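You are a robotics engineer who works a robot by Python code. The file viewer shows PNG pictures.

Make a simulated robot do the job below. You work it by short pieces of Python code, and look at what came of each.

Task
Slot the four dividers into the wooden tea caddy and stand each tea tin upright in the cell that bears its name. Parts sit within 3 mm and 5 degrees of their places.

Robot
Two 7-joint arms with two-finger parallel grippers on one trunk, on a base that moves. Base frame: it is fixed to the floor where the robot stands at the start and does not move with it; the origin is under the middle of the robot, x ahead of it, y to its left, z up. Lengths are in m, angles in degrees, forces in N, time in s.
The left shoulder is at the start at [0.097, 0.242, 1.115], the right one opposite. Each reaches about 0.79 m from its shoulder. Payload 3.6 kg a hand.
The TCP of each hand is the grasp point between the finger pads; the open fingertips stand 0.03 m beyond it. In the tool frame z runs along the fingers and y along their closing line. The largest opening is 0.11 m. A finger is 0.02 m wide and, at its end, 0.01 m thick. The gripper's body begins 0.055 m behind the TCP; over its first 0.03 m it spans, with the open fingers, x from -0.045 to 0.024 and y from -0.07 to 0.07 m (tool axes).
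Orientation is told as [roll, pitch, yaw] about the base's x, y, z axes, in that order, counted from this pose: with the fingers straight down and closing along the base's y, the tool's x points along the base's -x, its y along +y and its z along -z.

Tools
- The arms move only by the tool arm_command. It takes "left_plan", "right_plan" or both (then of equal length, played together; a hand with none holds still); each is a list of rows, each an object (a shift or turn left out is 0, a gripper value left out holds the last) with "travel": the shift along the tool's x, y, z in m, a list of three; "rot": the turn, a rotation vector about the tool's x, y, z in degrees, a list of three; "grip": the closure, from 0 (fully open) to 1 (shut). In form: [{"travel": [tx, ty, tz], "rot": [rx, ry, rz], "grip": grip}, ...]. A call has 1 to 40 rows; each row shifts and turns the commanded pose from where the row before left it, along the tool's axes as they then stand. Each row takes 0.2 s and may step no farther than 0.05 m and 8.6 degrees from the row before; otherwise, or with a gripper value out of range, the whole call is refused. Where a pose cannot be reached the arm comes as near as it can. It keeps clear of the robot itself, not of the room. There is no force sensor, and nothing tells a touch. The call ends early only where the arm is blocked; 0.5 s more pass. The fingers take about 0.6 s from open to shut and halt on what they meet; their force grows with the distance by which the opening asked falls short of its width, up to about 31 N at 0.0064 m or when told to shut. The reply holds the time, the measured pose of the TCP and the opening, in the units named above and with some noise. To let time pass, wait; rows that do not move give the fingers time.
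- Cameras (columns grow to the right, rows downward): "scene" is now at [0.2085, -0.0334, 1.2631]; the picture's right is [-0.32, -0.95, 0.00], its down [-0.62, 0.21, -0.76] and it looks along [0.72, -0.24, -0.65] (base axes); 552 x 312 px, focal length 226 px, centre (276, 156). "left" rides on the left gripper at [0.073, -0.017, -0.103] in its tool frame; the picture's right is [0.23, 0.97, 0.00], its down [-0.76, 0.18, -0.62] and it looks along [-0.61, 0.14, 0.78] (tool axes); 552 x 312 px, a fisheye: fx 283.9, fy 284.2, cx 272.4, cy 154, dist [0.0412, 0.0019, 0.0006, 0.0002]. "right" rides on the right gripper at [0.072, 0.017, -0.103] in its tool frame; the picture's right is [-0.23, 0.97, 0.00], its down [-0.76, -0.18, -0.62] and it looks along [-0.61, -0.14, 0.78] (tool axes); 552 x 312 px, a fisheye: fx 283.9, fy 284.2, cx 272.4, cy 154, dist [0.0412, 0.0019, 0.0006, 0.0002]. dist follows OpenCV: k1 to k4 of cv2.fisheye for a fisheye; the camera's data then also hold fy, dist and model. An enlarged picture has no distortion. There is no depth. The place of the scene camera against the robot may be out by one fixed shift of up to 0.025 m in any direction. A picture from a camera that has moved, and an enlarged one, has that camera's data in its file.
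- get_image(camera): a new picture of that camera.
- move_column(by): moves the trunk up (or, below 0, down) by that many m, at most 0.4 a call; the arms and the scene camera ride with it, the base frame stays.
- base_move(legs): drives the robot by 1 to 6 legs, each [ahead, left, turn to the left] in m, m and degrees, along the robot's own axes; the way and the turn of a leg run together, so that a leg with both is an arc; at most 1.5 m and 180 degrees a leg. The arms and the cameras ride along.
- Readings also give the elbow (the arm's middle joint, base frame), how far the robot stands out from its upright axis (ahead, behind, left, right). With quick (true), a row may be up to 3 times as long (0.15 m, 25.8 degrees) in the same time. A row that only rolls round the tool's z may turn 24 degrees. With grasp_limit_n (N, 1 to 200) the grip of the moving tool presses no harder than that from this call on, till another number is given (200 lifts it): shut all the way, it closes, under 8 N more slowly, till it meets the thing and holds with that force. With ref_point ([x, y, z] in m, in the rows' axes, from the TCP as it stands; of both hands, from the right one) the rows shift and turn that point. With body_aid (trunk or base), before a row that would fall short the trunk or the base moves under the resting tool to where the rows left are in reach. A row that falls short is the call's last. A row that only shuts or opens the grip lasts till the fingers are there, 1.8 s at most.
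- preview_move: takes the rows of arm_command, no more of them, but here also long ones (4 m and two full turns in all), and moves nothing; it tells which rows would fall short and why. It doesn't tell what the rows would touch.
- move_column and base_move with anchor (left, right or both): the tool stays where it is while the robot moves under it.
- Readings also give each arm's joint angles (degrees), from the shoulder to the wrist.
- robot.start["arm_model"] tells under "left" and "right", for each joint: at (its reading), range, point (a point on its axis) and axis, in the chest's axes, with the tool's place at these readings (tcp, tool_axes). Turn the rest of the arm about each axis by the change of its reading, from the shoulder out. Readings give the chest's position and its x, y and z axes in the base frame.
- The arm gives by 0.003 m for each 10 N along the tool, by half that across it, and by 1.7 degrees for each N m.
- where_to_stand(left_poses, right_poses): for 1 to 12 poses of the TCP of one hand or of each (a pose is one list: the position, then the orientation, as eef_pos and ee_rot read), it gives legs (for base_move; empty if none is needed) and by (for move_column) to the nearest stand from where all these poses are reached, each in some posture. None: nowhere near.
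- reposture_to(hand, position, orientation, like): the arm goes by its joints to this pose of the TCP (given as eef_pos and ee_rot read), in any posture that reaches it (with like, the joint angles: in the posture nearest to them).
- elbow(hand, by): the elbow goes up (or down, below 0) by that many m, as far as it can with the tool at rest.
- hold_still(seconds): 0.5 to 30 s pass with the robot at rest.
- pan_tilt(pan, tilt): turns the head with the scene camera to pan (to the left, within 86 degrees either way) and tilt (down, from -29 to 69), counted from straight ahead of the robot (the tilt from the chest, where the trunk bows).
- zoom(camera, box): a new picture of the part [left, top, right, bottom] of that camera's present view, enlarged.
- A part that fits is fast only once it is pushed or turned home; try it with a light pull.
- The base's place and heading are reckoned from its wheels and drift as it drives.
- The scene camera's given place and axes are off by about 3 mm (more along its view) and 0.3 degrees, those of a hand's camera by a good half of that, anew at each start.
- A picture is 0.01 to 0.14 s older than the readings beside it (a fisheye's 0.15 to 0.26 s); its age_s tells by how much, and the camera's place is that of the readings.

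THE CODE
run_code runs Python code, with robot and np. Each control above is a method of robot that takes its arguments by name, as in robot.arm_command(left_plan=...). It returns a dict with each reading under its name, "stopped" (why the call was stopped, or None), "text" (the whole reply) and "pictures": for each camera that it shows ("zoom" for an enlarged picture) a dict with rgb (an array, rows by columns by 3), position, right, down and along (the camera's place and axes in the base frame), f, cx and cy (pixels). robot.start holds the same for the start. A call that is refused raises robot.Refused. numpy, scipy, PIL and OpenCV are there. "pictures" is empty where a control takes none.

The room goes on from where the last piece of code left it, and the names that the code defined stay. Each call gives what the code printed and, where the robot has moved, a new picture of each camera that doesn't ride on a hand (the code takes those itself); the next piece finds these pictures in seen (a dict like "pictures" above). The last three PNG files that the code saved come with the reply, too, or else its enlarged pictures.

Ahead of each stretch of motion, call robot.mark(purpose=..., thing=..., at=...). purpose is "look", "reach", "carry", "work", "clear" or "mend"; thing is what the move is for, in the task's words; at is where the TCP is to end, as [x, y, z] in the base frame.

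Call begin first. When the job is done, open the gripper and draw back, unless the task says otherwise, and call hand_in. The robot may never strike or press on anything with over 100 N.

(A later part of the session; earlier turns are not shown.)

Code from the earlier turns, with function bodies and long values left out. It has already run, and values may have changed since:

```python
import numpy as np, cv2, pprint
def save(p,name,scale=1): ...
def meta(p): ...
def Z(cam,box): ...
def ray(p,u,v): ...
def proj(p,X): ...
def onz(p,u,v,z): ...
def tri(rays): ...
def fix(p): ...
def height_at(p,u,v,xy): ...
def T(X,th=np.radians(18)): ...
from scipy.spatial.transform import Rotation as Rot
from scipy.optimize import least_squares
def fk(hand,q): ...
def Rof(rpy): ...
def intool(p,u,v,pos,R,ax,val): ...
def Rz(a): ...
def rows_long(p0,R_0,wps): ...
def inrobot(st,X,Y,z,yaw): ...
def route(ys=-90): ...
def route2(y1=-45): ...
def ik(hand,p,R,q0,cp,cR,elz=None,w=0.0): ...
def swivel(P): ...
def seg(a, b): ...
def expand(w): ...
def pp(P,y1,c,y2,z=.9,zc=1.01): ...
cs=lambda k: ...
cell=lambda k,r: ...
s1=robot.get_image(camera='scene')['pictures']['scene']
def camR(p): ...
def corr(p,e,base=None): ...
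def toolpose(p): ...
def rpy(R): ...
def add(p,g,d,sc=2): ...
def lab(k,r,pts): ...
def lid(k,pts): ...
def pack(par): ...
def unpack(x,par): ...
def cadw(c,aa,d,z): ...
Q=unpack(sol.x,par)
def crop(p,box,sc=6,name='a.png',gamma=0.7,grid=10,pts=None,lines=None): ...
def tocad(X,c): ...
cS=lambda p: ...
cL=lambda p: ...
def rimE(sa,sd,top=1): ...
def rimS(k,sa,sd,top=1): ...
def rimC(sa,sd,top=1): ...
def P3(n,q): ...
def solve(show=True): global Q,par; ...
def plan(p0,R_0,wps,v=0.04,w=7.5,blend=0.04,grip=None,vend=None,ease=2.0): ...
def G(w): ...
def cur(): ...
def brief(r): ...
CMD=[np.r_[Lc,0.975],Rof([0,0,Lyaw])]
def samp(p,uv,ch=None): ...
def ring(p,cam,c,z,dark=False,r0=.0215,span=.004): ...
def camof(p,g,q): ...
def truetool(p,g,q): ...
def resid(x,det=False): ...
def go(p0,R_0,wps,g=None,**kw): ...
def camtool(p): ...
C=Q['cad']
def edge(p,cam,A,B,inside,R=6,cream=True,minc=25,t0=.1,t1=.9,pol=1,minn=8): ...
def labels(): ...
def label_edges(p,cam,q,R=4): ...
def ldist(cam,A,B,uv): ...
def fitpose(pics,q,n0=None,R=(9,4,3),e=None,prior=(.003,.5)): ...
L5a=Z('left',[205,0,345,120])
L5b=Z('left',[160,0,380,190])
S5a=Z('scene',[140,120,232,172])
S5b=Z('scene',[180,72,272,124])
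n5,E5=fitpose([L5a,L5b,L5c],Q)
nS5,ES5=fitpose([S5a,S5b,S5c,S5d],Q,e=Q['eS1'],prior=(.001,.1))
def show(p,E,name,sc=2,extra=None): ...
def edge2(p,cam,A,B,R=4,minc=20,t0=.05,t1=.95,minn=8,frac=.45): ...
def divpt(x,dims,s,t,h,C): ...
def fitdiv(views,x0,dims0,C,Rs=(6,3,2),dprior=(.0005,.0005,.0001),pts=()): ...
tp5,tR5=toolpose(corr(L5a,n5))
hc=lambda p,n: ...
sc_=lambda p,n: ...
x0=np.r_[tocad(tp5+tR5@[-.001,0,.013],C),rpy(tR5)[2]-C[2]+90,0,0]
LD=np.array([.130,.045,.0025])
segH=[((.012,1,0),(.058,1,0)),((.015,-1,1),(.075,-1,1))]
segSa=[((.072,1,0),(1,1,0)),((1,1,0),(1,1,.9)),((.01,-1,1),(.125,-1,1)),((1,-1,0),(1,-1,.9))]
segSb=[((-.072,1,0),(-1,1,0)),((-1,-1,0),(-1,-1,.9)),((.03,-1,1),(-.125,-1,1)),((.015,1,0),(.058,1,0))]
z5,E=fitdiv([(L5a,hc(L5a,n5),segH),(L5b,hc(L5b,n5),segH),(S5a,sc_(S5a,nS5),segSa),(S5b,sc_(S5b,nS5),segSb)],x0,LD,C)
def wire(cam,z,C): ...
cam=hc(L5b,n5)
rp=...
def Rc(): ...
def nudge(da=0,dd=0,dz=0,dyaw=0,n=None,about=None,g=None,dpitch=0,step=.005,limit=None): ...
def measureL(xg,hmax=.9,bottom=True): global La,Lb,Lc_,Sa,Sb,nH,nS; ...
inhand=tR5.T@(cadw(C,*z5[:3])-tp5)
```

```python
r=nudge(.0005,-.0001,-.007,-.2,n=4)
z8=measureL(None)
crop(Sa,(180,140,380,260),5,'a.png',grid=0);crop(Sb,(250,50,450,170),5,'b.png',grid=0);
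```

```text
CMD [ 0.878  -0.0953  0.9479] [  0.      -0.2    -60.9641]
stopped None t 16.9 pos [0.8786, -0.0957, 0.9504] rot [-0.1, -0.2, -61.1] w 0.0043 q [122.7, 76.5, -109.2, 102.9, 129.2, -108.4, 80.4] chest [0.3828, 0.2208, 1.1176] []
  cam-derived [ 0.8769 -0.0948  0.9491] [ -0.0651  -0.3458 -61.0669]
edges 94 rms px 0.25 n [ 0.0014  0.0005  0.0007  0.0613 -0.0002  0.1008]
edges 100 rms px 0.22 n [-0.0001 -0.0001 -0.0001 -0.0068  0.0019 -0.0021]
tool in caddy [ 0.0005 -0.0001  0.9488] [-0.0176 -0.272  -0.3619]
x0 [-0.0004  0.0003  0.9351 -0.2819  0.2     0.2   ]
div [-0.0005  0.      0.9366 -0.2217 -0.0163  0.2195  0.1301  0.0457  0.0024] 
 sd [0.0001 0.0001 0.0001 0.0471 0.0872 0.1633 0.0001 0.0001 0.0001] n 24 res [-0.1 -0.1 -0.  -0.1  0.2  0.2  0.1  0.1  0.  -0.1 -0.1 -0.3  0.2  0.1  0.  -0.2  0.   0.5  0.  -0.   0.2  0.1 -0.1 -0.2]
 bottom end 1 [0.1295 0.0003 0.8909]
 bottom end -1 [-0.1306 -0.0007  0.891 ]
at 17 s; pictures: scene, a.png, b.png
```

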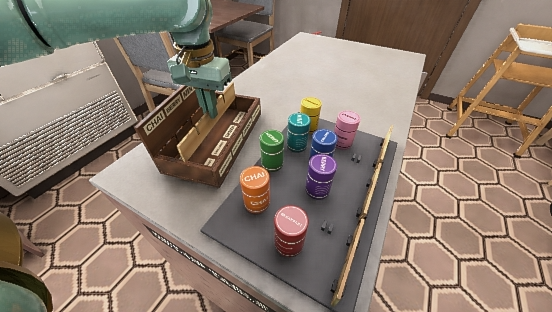

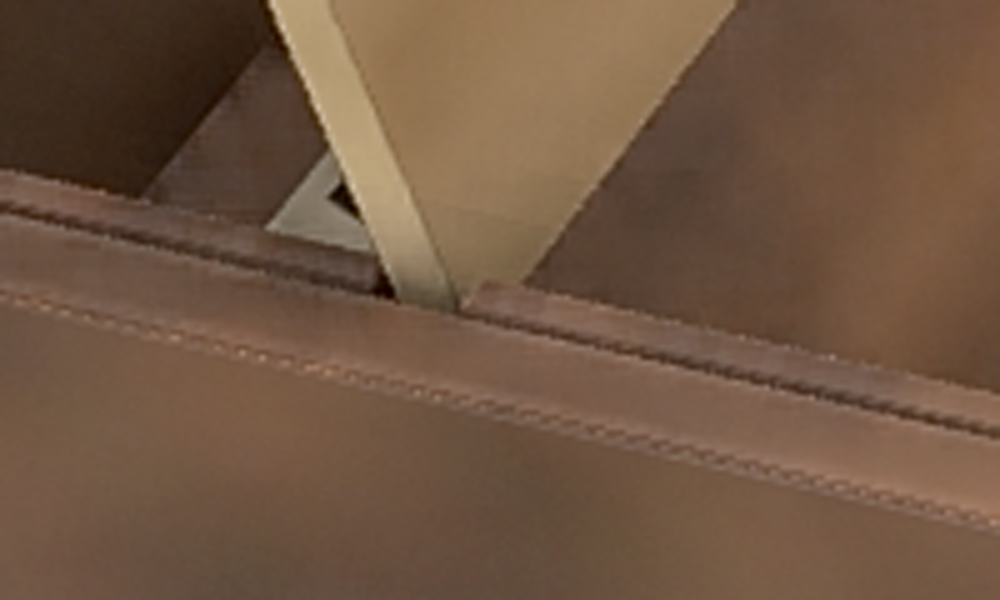

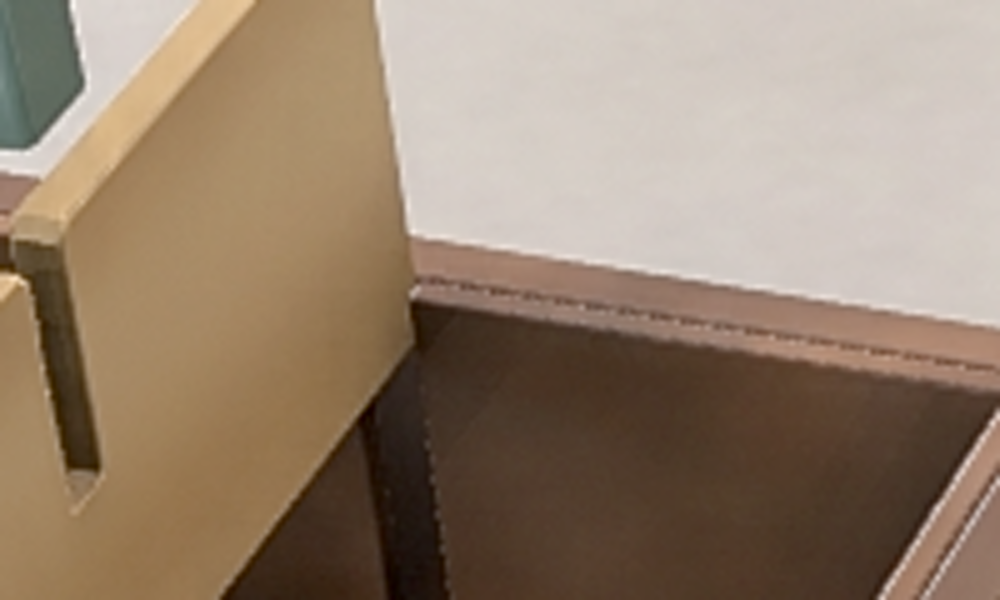

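```python
robot.mark(purpose='work',thing='long divider',at=[float(C[0]),float(C[1]),0.907])
r=nudge(.0003,0,-.0425,.08,n=7)
def measureL2():
    La=Z('left',[205,0,345,120]);Lb=Z('left',[160,0,380,190]);Lc_=Z('left',[320,0,490,210])
    Sa=Z('scene',[140,128,232,180]);Sb=Z('scene',[180,78,272,130]);Sc=Z('scene',[135,95,227,147]);Sd=Z('scene',[180,110,272,162])
    nH,_=fitpose([La,Lb,Lc_],Q,R=(14,5,3));nS,_=fitpose([Sa,Sb,Sc,Sd],Q,e=Q['eS1'],prior=(.001,.1))
    tp,tR=toolpose(corr(La,nH));print('tool in caddy',tocad(tp,C),rpy(tR)-[0,0,C[2]-90],'div',tocad(tp+tR@inhand,C))
    return La,Lb,Sa,Sb
La,Lb,Sa,Sb=measureL2();save(Sa,'a.png',2);save(Sb,'b.png',2);save(Lb,'c.png',1.5)
```

```text
CMD [ 0.8779 -0.095   0.9054] [ -0.      -0.2    -60.8841]
stopped None t 18.7 pos [0.8797, -0.0954, 0.9078] rot [-0.1, -0.3, -61.0] w 0.0043 q [116.7, 76.4, -109.8, 102.7, 122.7, -100.2, 76.6] chest [0.3824, 0.2213, 1.1178] []
  cam-derived [ 0.8787 -0.0956  0.9073] [  0.0094  -0.3636 -60.9338]
edges 80 rms px 0.32 n [ 0.0013 -0.0004 -0.0009  0.0277 -0.1311  0.0412]
edges 122 rms px 0.17 n [-0.0004  0.     -0.0001 -0.0357  0.0217  0.0015]
tool in caddy [0.0005 0.0004 0.9077] [-0.0711 -0.3541 -0.2636] div [-0.0004  0.0008  0.8939]
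at 19 s; pictures: scene, a.png, b.png, c.png
```

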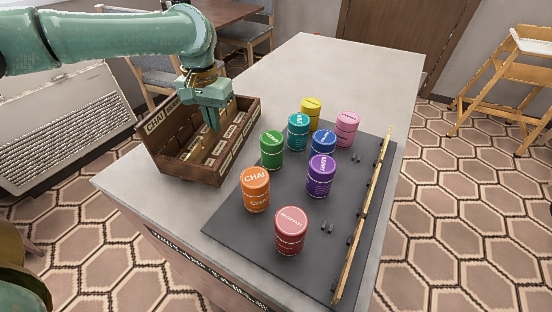

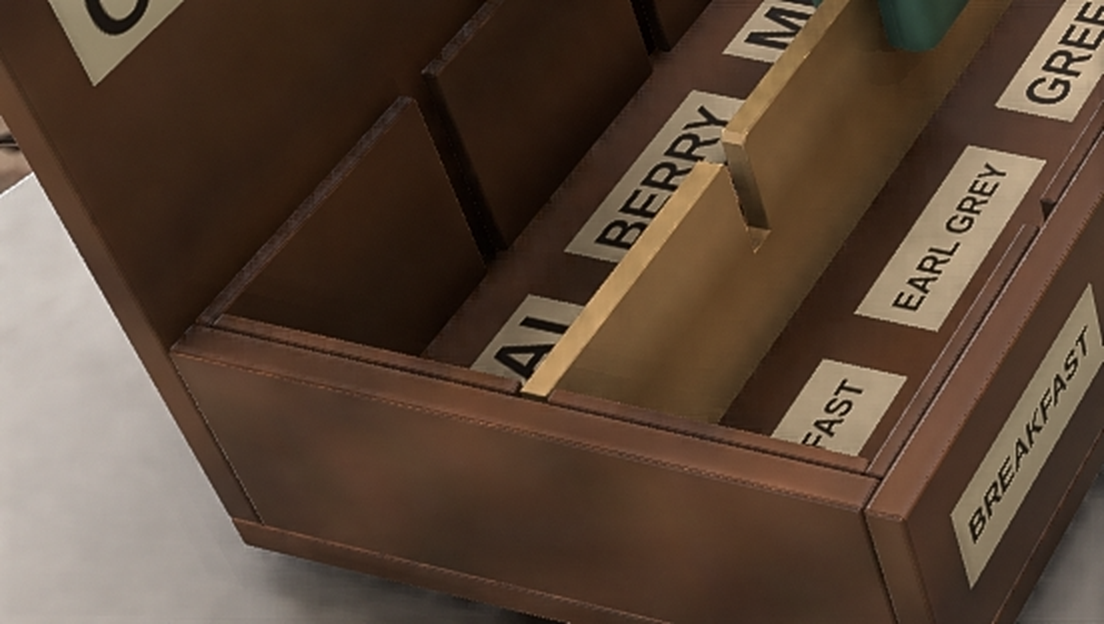

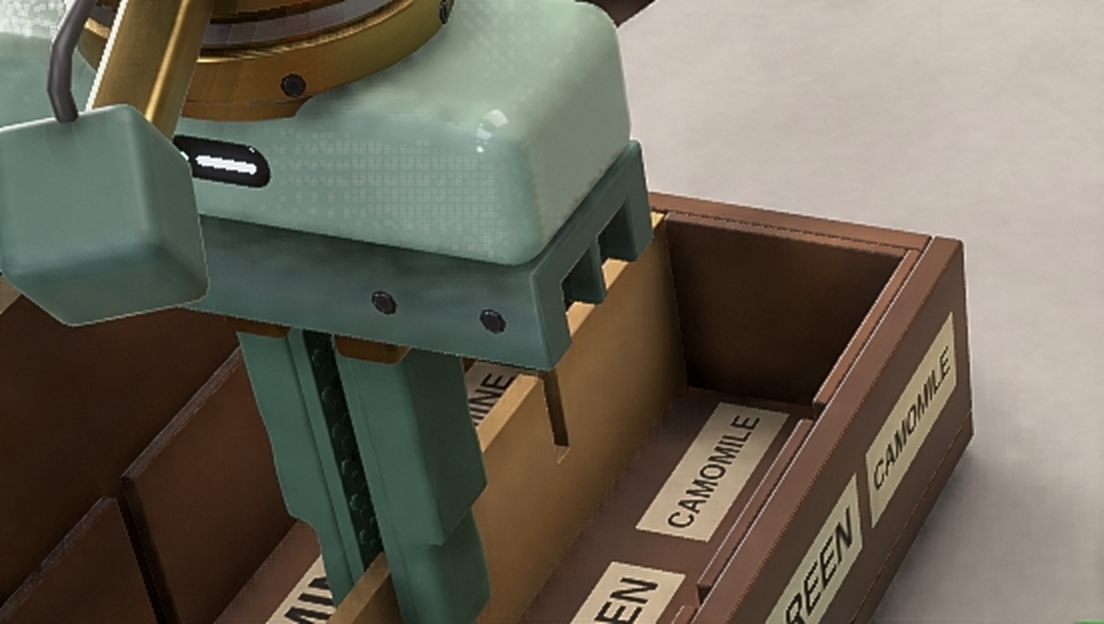

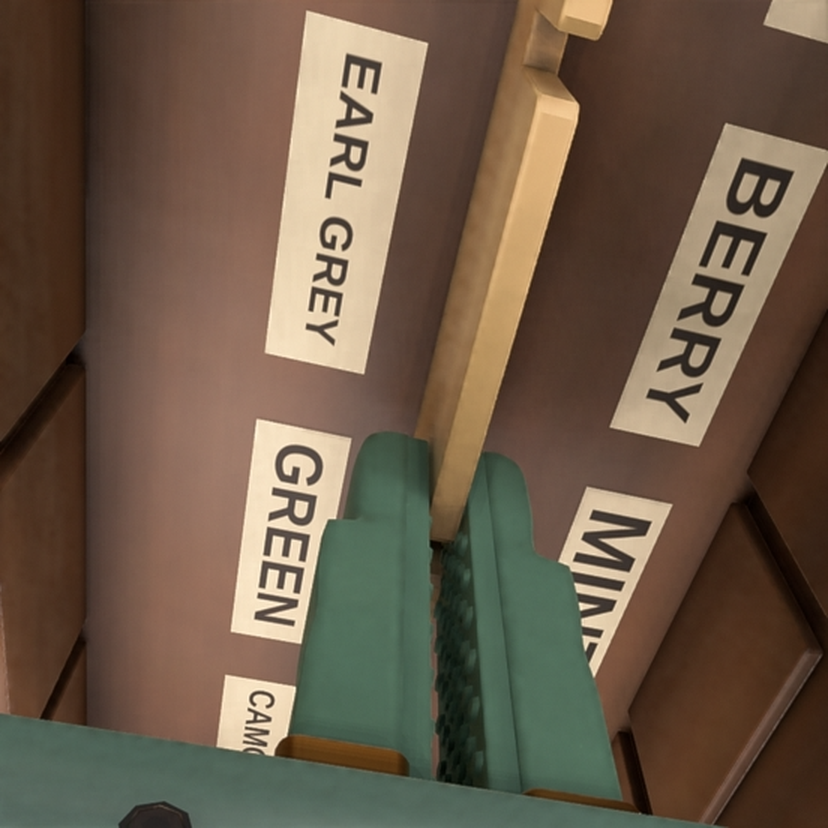

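```python
OFF=np.array([.0015,0,.001])
def move(wps,g=None,grip=None,limit=None,off=None,pre=None,post=None,**kw):
    """waypoints in the world frame (true), executed from the tracked command"""
    o=OFF if off is None else off
    rows=plan(CMD[0],CMD[1],[(np.array(p,float)-o,R) for p,R in wps],grip=grip,**kw)
    if g is not None: rows[0]['grip']=g
    rows=(pre or [])+rows+(post or [])
    pv=robot.preview_move(left_plan=rows)['text']
    if 'every row' not in pv: print('PREVIEW',pv);raise RuntimeError('preview')
    r=robot.arm_command(left_plan=rows,**({'grasp_limit_n':limit} if limit else {}))
    for x in rows:
        CMD[0]=CMD[0]+CMD[1]@np.array(x.get('travel',[0,0,0]));CMD[1]=CMD[1]@Rot.from_rotvec(np.radians(x.get('rot',[0,0,0]))).as_matrix()
    print(len(rows),'rows; CMD',CMD[0],rpy(CMD[1]));brief(r);return r
def here(z=None):
    p=CMD[0]+OFF
    if z is not None: p[2]=z
    return p,CMD[1].copy()
def shortgrip(n,flip=False):
    A_,B_=Q[n+'l'],Q[n+'r'];u=(B_-A_)/np.linalg.norm(B_-A_)
    if flip: u=-u
    return (A_+B_)/2+.02*u,np.degrees(np.arctan2(u[1],u[0]))
gA,yA=shortgrip('A');print(gA,yA)
robot.mark(purpose='clear',thing='long divider',at=[float(C[0]),float(C[1]),0.99])
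r=robot.arm_command(left_plan=[{'grip':G(.02)}])
robot.mark(purpose='reach',thing='first short divider',at=[float(gA[0]),float(gA[1]),0.904])
RA=Rof([0,0,yA])
r=move([here(1.0),(np.r_[gA,1.0],RA),(np.r_[gA,.945],RA)],blend=[.045,.04])
H1=Z('left',[205,0,345,120]);H2=Z('left',[160,0,400,190]);save(H2,'a.png',2)
Sa=Z('scene',[130,85,275,190]);save(Sa,'b.png',2)
```

```text
[ 0.4778 -0.0829] -73.81722591194762
15 rows; CMD [ 0.4763 -0.0829  0.944 ] [  0.       0.     -73.8172]
stopped None t 22.7 pos [0.4759, -0.083, 0.9437] rot [0.1, 0.2, -73.8] w 0.0201 q [122.0, 20.5, -105.7, 119.0, 128.3, -88.2, 127.3] chest [0.3826, 0.2206, 1.1177] []
  cam-derived [ 0.4748 -0.0815  0.9442] [  0.1889   0.1445 -73.9026]
at 23 s; pictures: scene, a.png, b.png
```

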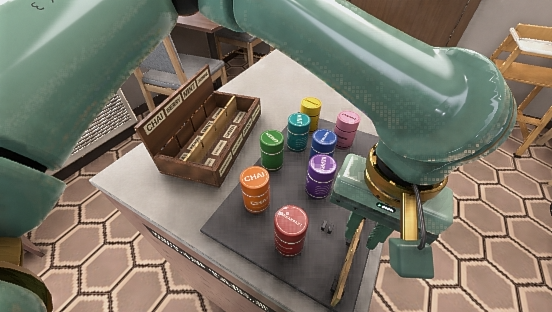

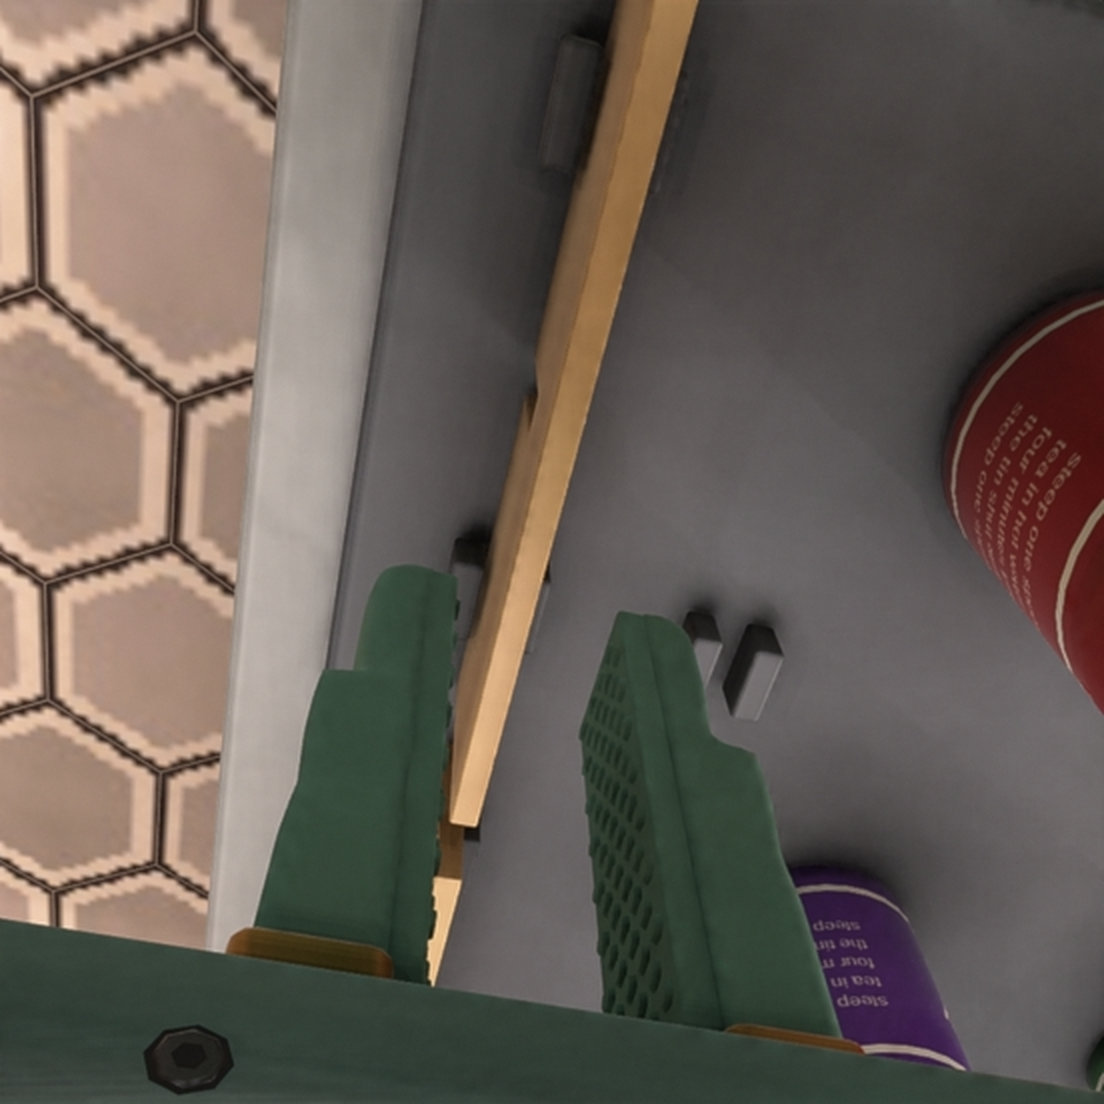

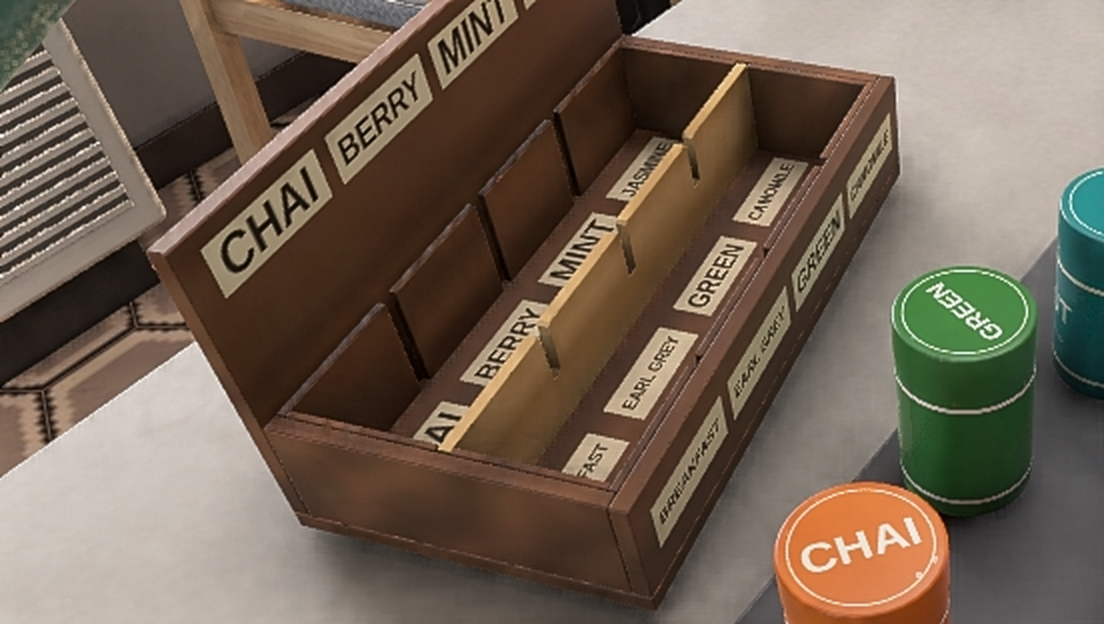

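```python
def short_in_tool(p,ztool,xs=(.012,.07),y0=0.):
    ct=camtool(p);out=[]
    e=edge2(p,ct,[xs[0],y0+.0025,ztool],[xs[1],y0+.0025,ztool],R=14,minc=60)
    X=[onz(ct,*uv,ztool) for uv in e]
    yaw=np.degrees(np.arctan((X[1][1]-X[0][1])/(X[1][0]-X[0][0])))
    y=X[0][1]-(X[0][0])*np.tan(np.radians(yaw))-.0024
    print('lateral at TCP',round(y,5),'slope deg',round(yaw,2),X);return y,yaw
ct=camtool(H2)
for z in(.051,.052,.053): print(onz(ct,451/2,823/2,z),onz(ct,476/2,826/2,z),onz(ct,697/2,0,z),onz(ct,655/2,0,z))
yy,sl=short_in_tool(H2,.052,y0=.0015)
```

```text
[-0.047  -0.0015  0.051 ] [-0.0467  0.0029  0.051 ] [0.0734 0.0027 0.051 ] [ 0.0723 -0.0018  0.051 ]
[-0.0478 -0.0014  0.052 ] [-0.0474  0.003   0.052 ] [0.0734 0.0029 0.052 ] [ 0.0723 -0.0017  0.052 ]
[-0.0485 -0.0013  0.053 ] [-0.0482  0.0032  0.053 ] [0.0734 0.003  0.053 ] [ 0.0723 -0.0016  0.053 ]
lateral at TCP 0.00076 slope deg -0.09 [array([0.0251, 0.0031, 0.052 ]), array([0.0612, 0.0031, 0.052 ])]
at 23 s; pictures: none, as the robot has not moved
```

```python
def toolrel(dx,dy,dz): return CMD[0]+OFF+CMD[1]@np.array([dx,dy,dz])
tg=toolrel(-.0025,.0007,.039)
r=move([(tg+[0,0,.02],CMD[1].copy()),(tg,CMD[1].copy())],v=.018,blend=.01)
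H3=Z('left',[205,0,345,120]);yy,sl=short_in_tool(H3,.013,xs=(.018,.058))
if abs(yy)<.0015:
    r=robot.arm_command(left_plan=[{'grip':1.0}]);brief(r)
H4=Z('left',[205,0,345,120]);save(H4,'a.png',2)
```

```text
4 rows; CMD [ 0.4777 -0.0851  0.905 ] [  0.       0.     -73.8172]
stopped None t 23.8 pos [0.4769, -0.0847, 0.9057] rot [0.0, 0.1, -73.8] w 0.0201 q [117.2, 20.0, -108.3, 118.6, 121.2, -85.5, 127.5] chest [0.3827, 0.2207, 1.1177] []
  cam-derived [ 0.4766 -0.0849  0.9068] [  0.0484   0.0751 -73.8666]
lateral at TCP 0.00076 slope deg -0.01 [array([0.0267, 0.0032, 0.013 ]), array([0.0518, 0.0032, 0.013 ])]
stopped None t 24.4 pos [0.4776, -0.085, 0.9054] rot [0.0, 0.1, -73.8] w 0.0038 q [117.2, 20.0, -108.4, 118.8, 121.1, -85.4, 127.6] chest [0.3827, 0.2207, 1.1177] []
  cam-derived [ 0.4766 -0.0844  0.9068] [ -0.0122   0.1001 -73.8642]
at 24 s; pictures: scene, a.png
```

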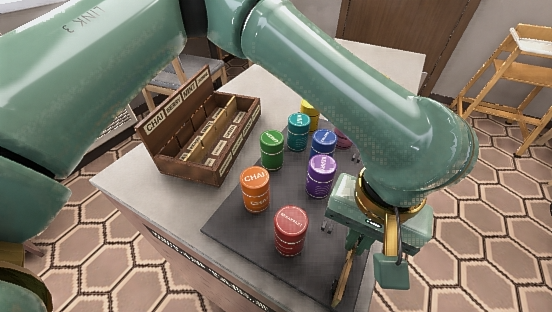

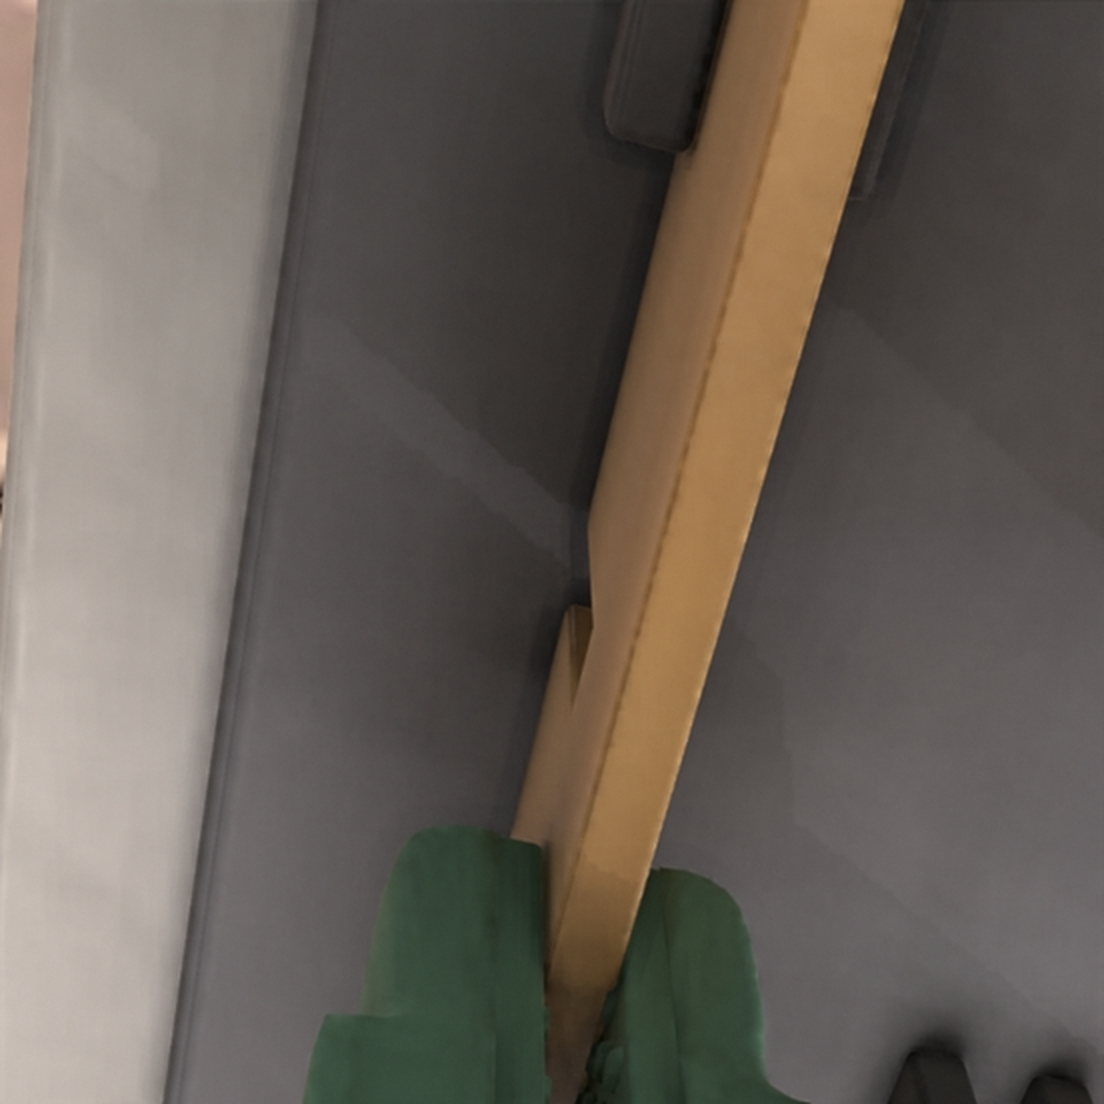

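```python
RS=Rof([0,0,C[2]-180])
tg=cadw(C,.065,-.02-.006,.967)
robot.mark(purpose='carry',thing='first short divider',at=[float(x) for x in cadw(C,.065,-.02,.908)])
r=move([here(1.02),(np.r_[tg[:2],1.02],RS),(tg,RS)],blend=[.045,.04],w=8)
l6=robot.get_image(camera='left')['pictures']['left'];save(l6,'l.png',2)
S5=Z('scene',[125,70,285,200]);save(S5,'b.png',2)
```

```text
15 rows; CMD [ 0.8228 -0.0508  0.966 ] [   0.        0.     -150.7841]
stopped None t 27.9 pos [0.8247, -0.0496, 0.9653] rot [-0.1, 0.1, -150.9] w 0.0038 q [109.6, 81.8, -89.5, 119.6, 134.7, -118.7, 8.4] chest [0.3833, 0.2213, 1.1174] []
  cam-derived [ 0.8244 -0.0458  0.9649] [  -0.124     0.1777 -150.8437]
at 28 s; pictures: scene, l.png, b.png
```

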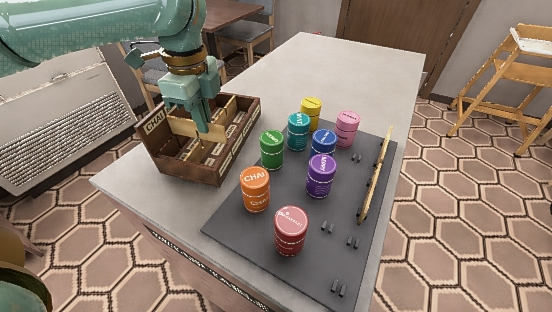

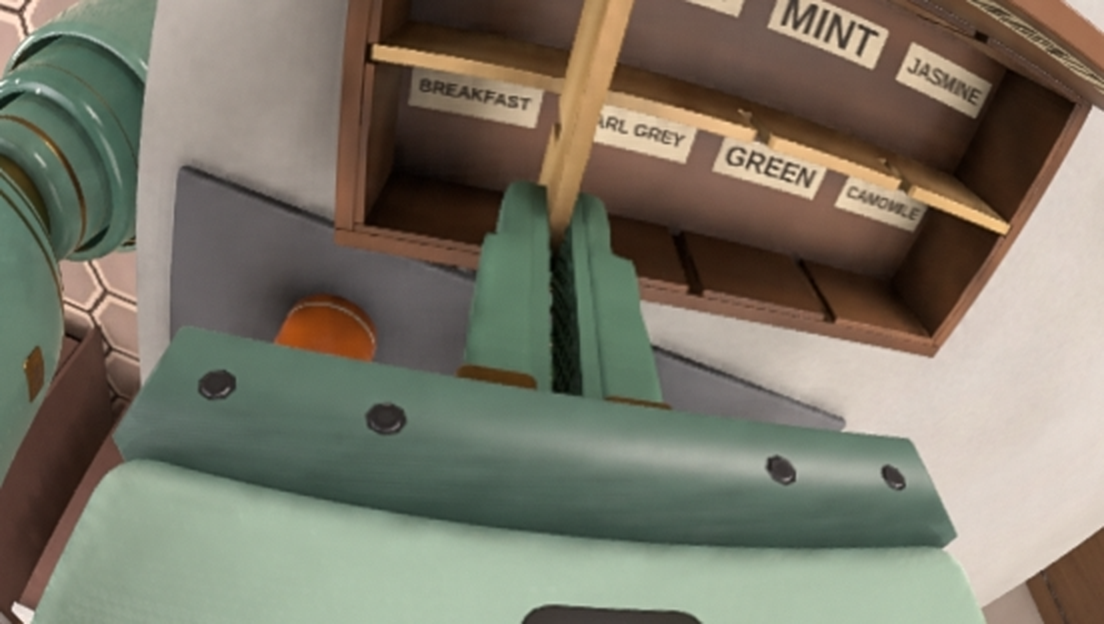

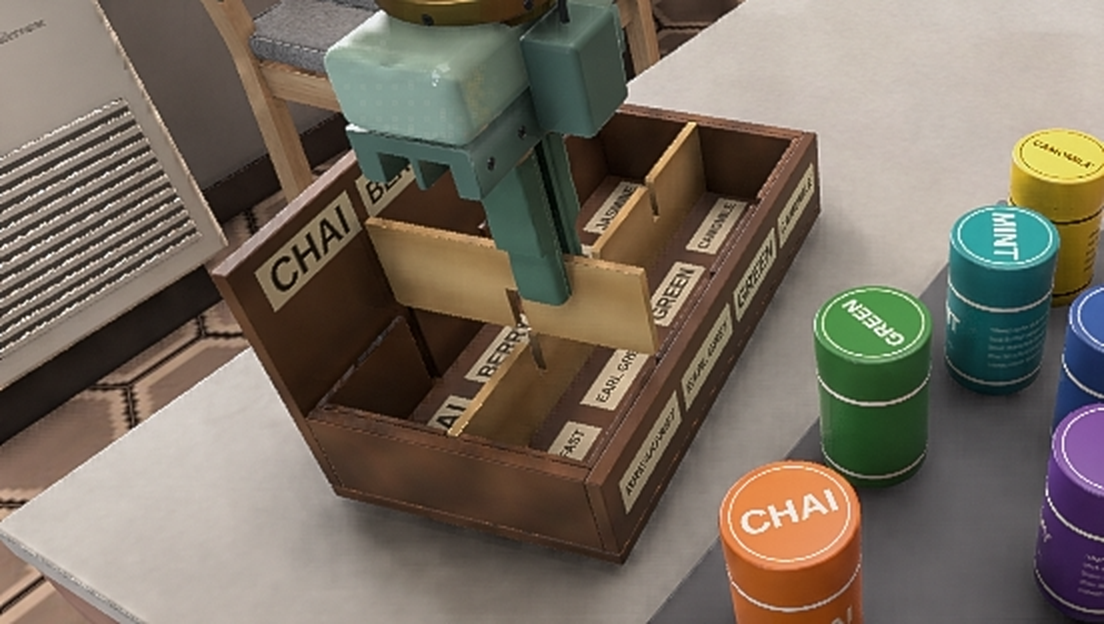

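```python
SD=np.array([.065,.0457,.00245]);INH=np.array([.02,.0004,.014])
def pbox(X,w=92,h=52):
    u,v=proj(camof(s1,'S1',Q),X);return [int(round(u-w/2)),int(round(v-h/2)),int(round(u-w/2))+w,int(round(v-h/2))+h]
def measureS(k,hmax=.9,bottom=True,dp=(.0001,.0001,.00005),pics=True,Rs=(6,3,2)):
    global La,Lb,Sa,nH,nS,INH
    La=Z('left',[205,0,345,120]);Lb=Z('left',[170,0,380,150]);Lc_=Z('left',[330,0,500,150]);Ld=Z('left',[60,0,230,150])
    Sa=Z('scene',pbox(cadw(C,k*.065,0,.905)));Sb=Z('scene',[180,110,272,162]);Sc=Z('scene',[135,95,227,147]);Sd=Z('scene',[145,130,237,182])
    nH,_=fitpose([La,Lb,Lc_,Ld],Q,R=(16,6,3));nS,_=fitpose([Sa,Sb,Sc,Sd],Q,e=Q['eS1'],prior=(.001,.1))
    tp,tR=toolpose(corr(La,nH));print('tool in caddy',tocad(tp,C),rpy(Rz(180-C[2])@tR))
    x0=np.r_[tocad(tp+tR@INH,C),rpy(Rz(180-C[2])@tR)[2]-90,0,0];print('x0',x0)
    sH=[((.0,1,0),(.038,1,0)),((.008,-1,1),(.045,-1,1))]
    sa=[((.0,1,0),(.05,1,0)),((-.048,1,0),(-1,1,0)),((1,-1,0.05),(1,-1,hmax)),((-1,1,0.05),(-1,1,hmax)),((-1,-1,0.05),(-1,-1,hmax))]+([((.008,-1,1),(.06,-1,1)),((-.008,-1,1),(-.06,-1,1))] if bottom else [])
    z,E=fitdiv([(La,hc(La,nH),sH),(Lb,hc(Lb,nH),sH),(Sa,sc_(Sa,nS),sa)],x0,SD,C,dprior=dp,Rs=Rs)
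    for s in(1,-1): print(' bottom end',s,tocad(divpt(z[:6],z[6:],s,0,1,C),C)-[k*.065,s*.065,0])
    INH=tR.T@(cadw(C,*z[:3])-tp);print('inhand',INH)
    if pics:
        show(Sa,E,'a.png',extra=wire(sc_(Sa,nS),z,C));show(La,E,'b.png',sc=1)
    return z
zA=measureS(1,dp=(.0004,.0002,.00005),Rs=(9,4,2))
```

```text
edges 90 rms px 0.13 n [ 0.0017  0.0024  0.0009  0.1966 -0.1588  0.0671]
edges 116 rms px 0.19 n [-0.0006  0.0003 -0.0003 -0.0101  0.0293  0.0077]
tool in caddy [ 0.0675 -0.0252  0.9655] [-0.2496  0.3499 -0.2115]
x0 [  0.0671  -0.0051   0.9516 -90.2115   0.       0.    ]
div [  0.0673  -0.0036   0.9513 -90.1011   0.2953  -0.0688   0.0651   0.0457   0.0025] 
 sd [0.0001 0.0001 0.0001 0.1232 0.1502 0.1534 0.0001 0.0001 0.0001] n 22 res [-0.1 -0.1 -0.1 -0.1  0.1  0.1  0.1  0.1  0.   0.   0.1  0.   0.1 -0.  -0.4 -0.1  0.1  0.2 -0.  -0.1 -0.  -0.2]
 bottom end 1 [ 0.0024 -0.0034  0.9057]
 bottom end -1 [ 0.0026 -0.0037  0.9055]
inhand [0.0215 0.0002 0.0144]
at 28 s; pictures: a.png, b.png
```

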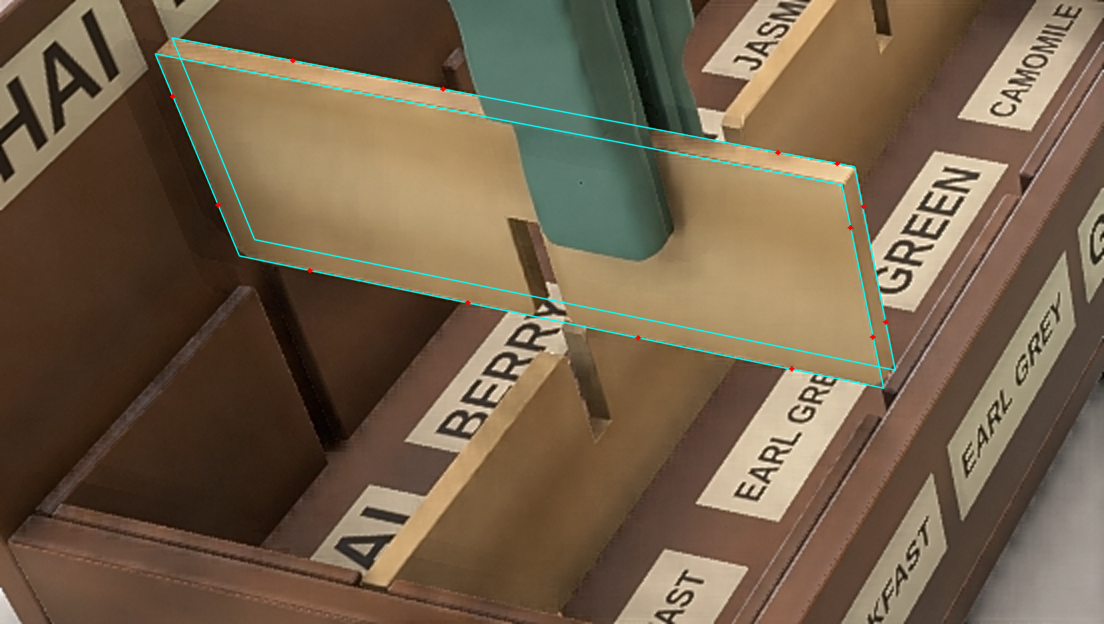

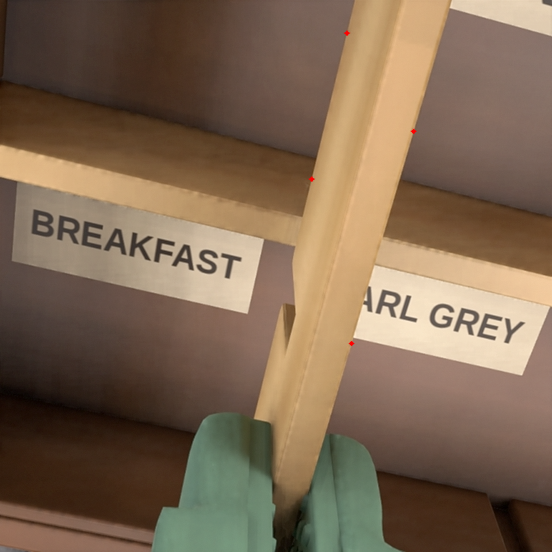

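```python
r=nudge(-.0024,.0029,-.0067,.05,n=3)
zA=measureS(1)
```

```text
CMD [ 0.8265 -0.0515  0.9593] [   0.        0.     -150.7341]
stopped None t 28.8 pos [0.8283, -0.051, 0.9588] rot [-0.1, 0.1, -150.8] w 0.0038 q [108.7, 81.8, -89.7, 118.9, 133.2, -117.4, 7.0] chest [0.3833, 0.2212, 1.1174] []
  cam-derived [ 0.8274 -0.0477  0.9593] [  -0.1507    0.0956 -150.8759]
edges 88 rms px 0.13 n [0.0016 0.002  0.0006 0.1497 0.0232 0.034 ]
edges 116 rms px 0.19 n [-0.0004  0.0002 -0.0005 -0.0118  0.0206  0.0006]
tool in caddy [ 0.0642 -0.023   0.9599] [-0.1465  0.2503 -0.1044]
x0 [  0.064   -0.0015   0.9457 -90.1044   0.       0.    ]
div [  0.064   -0.0017   0.9455 -89.9632   0.1611  -0.1492   0.065    0.0457   0.0025] 
 sd [0.0001 0.0001 0.0001 0.1086 0.1775 0.1415 0.0001 0.0001 0.0001] n 22 res [-0.1  0.  -0.2 -0.1  0.2  0.1  0.1  0.2  0.   0.   0.1  0.   0.1  0.  -0.3 -0.2  0.2  0.   0.  -0.1 -0.  -0.1]
 bottom end 1 [-0.0009 -0.0016  0.9   ]
 bottom end -1 [-0.0009 -0.0017  0.8997]
inhand [0.0212 0.0002 0.0145]
at 29 s; pictures: scene, a.png, b.png
```

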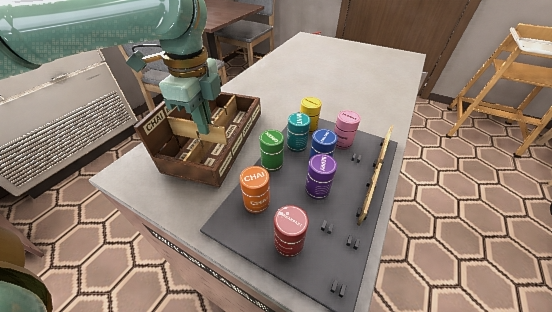

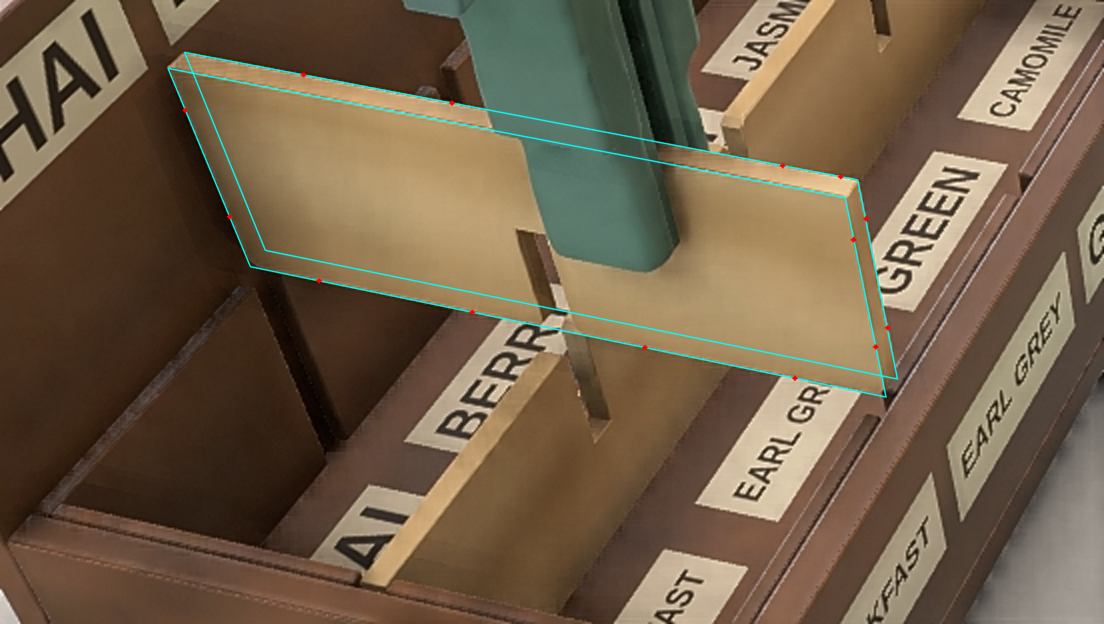

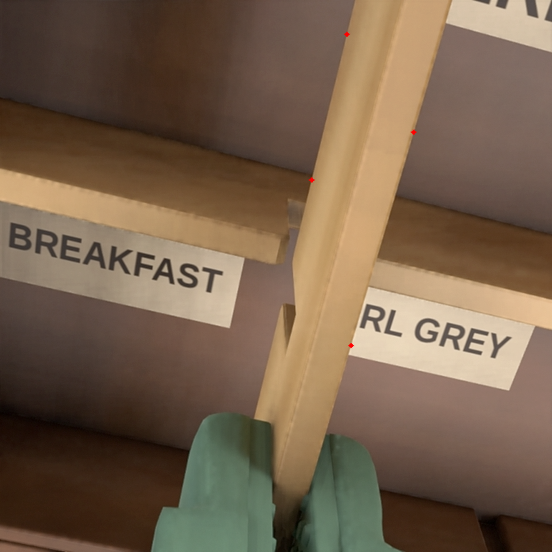

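```python
r=nudge(.0009,.0013,-.0028,0,n=2)
zA=measureS(1)
```

```text
CMD [ 0.8272 -0.0501  0.9565] [   0.        0.     -150.7341]
stopped None t 29.4 pos [0.8278, -0.0516, 0.9565] rot [-0.1, 0.1, -150.8] w 0.0038 q [108.3, 81.9, -89.7, 118.9, 132.8, -116.9, 6.6] chest [0.3832, 0.2211, 1.1174] []
  cam-derived [ 0.8282 -0.0486  0.9568] [  -0.1221    0.2035 -150.7808]
edges 78 rms px 0.14 n [ 0.0005  0.0016  0.0004  0.0379 -0.085   0.0708]
edges 116 rms px 0.19 n [-0.0006  0.0003 -0.0006 -0.0087  0.0269 -0.001 ]
tool in caddy [ 0.0644 -0.0229  0.9574] [-0.153   0.2351 -0.1052]
x0 [  0.0642  -0.0016   0.943  -90.1052   0.       0.    ]
div [  0.0644  -0.0021   0.9439 -90.0137   0.1307  -0.099    0.065    0.0457   0.0025] 
 sd [0.0001 0.0001 0.0001 0.098  0.1343 0.1337 0.0001 0.0001 0.    ] n 22 res [-0.1 -0.1 -0.1 -0.1  0.2  0.1  0.1  0.2  0.   0.   0.1 -0.   0.   0.  -0.2 -0.1  0.1  0.1  0.  -0.1  0.  -0.1]
 bottom end 1 [-0.0005 -0.002   0.8984]
 bottom end -1 [-0.0005 -0.002   0.8981]
inhand [0.0207 0.0001 0.0136]
at 29 s; pictures: scene, a.png, b.png
```

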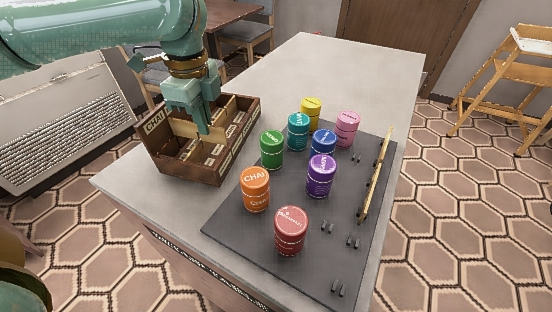

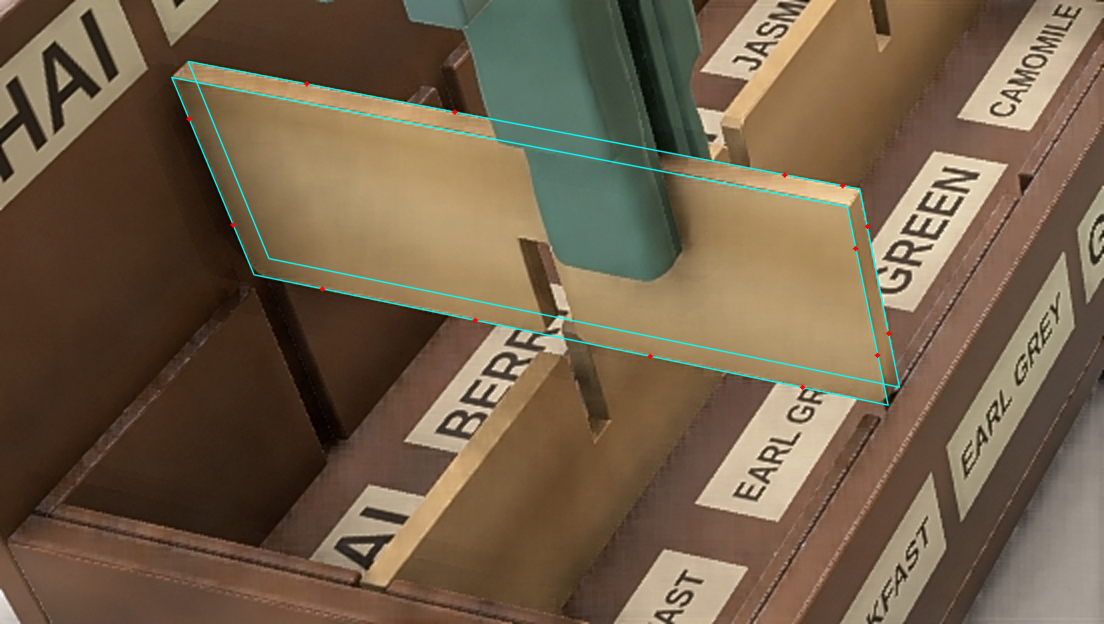

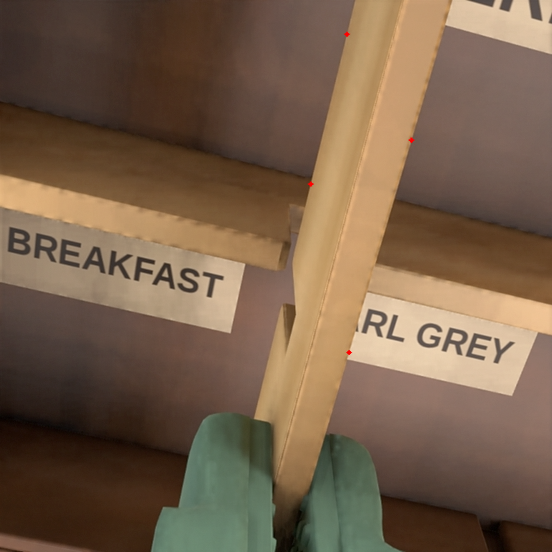

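```python
robot.mark(purpose='work',thing='first short divider',at=[float(x) for x in cadw(C,.065,-.021,.909)])
def nudges(steps,g=None):
    """several caddy-axis steps (da,dd,dz[,dyaw]) in one call"""
    p0,R_0=CMD[0].copy(),CMD[1].copy();poses=[];p,R=p0,R_0
    for s_ in steps:
        p=p+Rc()@np.array([s_[1],s_[0],s_[2]]);R=Rz(s_[3] if len(s_)>3 else 0)@R;poses.append((p,R))
    rows=rows_long(p0,R_0,poses);CMD[0],CMD[1]=poses[-1]
    r=robot.arm_command(left_plan=rows);print('CMD',CMD[0],rpy(CMD[1]));brief(r);return r
r=nudges([(.0003,.0012,-.001),(0,.0002,-.0015),(0,0,-.002),(0,0,-.002)])
zA=measureS(1,hmax=.8)
```

```text
CMD [ 0.8283 -0.0491  0.95  ] [   0.        0.     -150.7341]
stopped None t 30.5 pos [0.8287, -0.0512, 0.9569] rot [0.0, 0.2, -150.8] w 0.0038 q [107.9, 82.2, -89.6, 118.8, 132.2, -116.4, 6.1] chest [0.3829, 0.2223, 1.1176] []
  cam-derived [ 0.8296 -0.0472  0.9574] [   0.1256    0.093  -150.7585]
edges 88 rms px 0.14 n [ 0.001  -0.0001  0.0018  0.0785 -0.0373  0.0116]
edges 120 rms px 0.19 n [-0.0006  0.0002 -0.0006 -0.0101  0.0228 -0.0028]
tool in caddy [ 0.0645 -0.0203  0.9558] [ 0.0863  0.1645 -0.0066]
x0 [  0.0644   0.0004   0.9423 -90.0066   0.       0.    ]
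div [  0.0645   0.0001   0.9426 -89.8993  -0.1541  -0.0239   0.065    0.0457   0.0025] 
 sd [0.0001 0.0001 0.0001 0.1041 0.1442 0.1415 0.0001 0.0001 0.0001] n 22 res [-0.1 -0.  -0.1 -0.   0.2  0.   0.1  0.2  0.1  0.1  0.1 -0.   0.   0.1 -0.3 -0.2  0.1  0.2 -0.1 -0.1  0.1 -0.1]
 bottom end 1 [-0.0005  0.0001  0.8969]
 bottom end -1 [-0.0008  0.0001  0.8968]
inhand [0.0203 0.     0.0133]
at 31 s; pictures: scene, a.png, b.png
```

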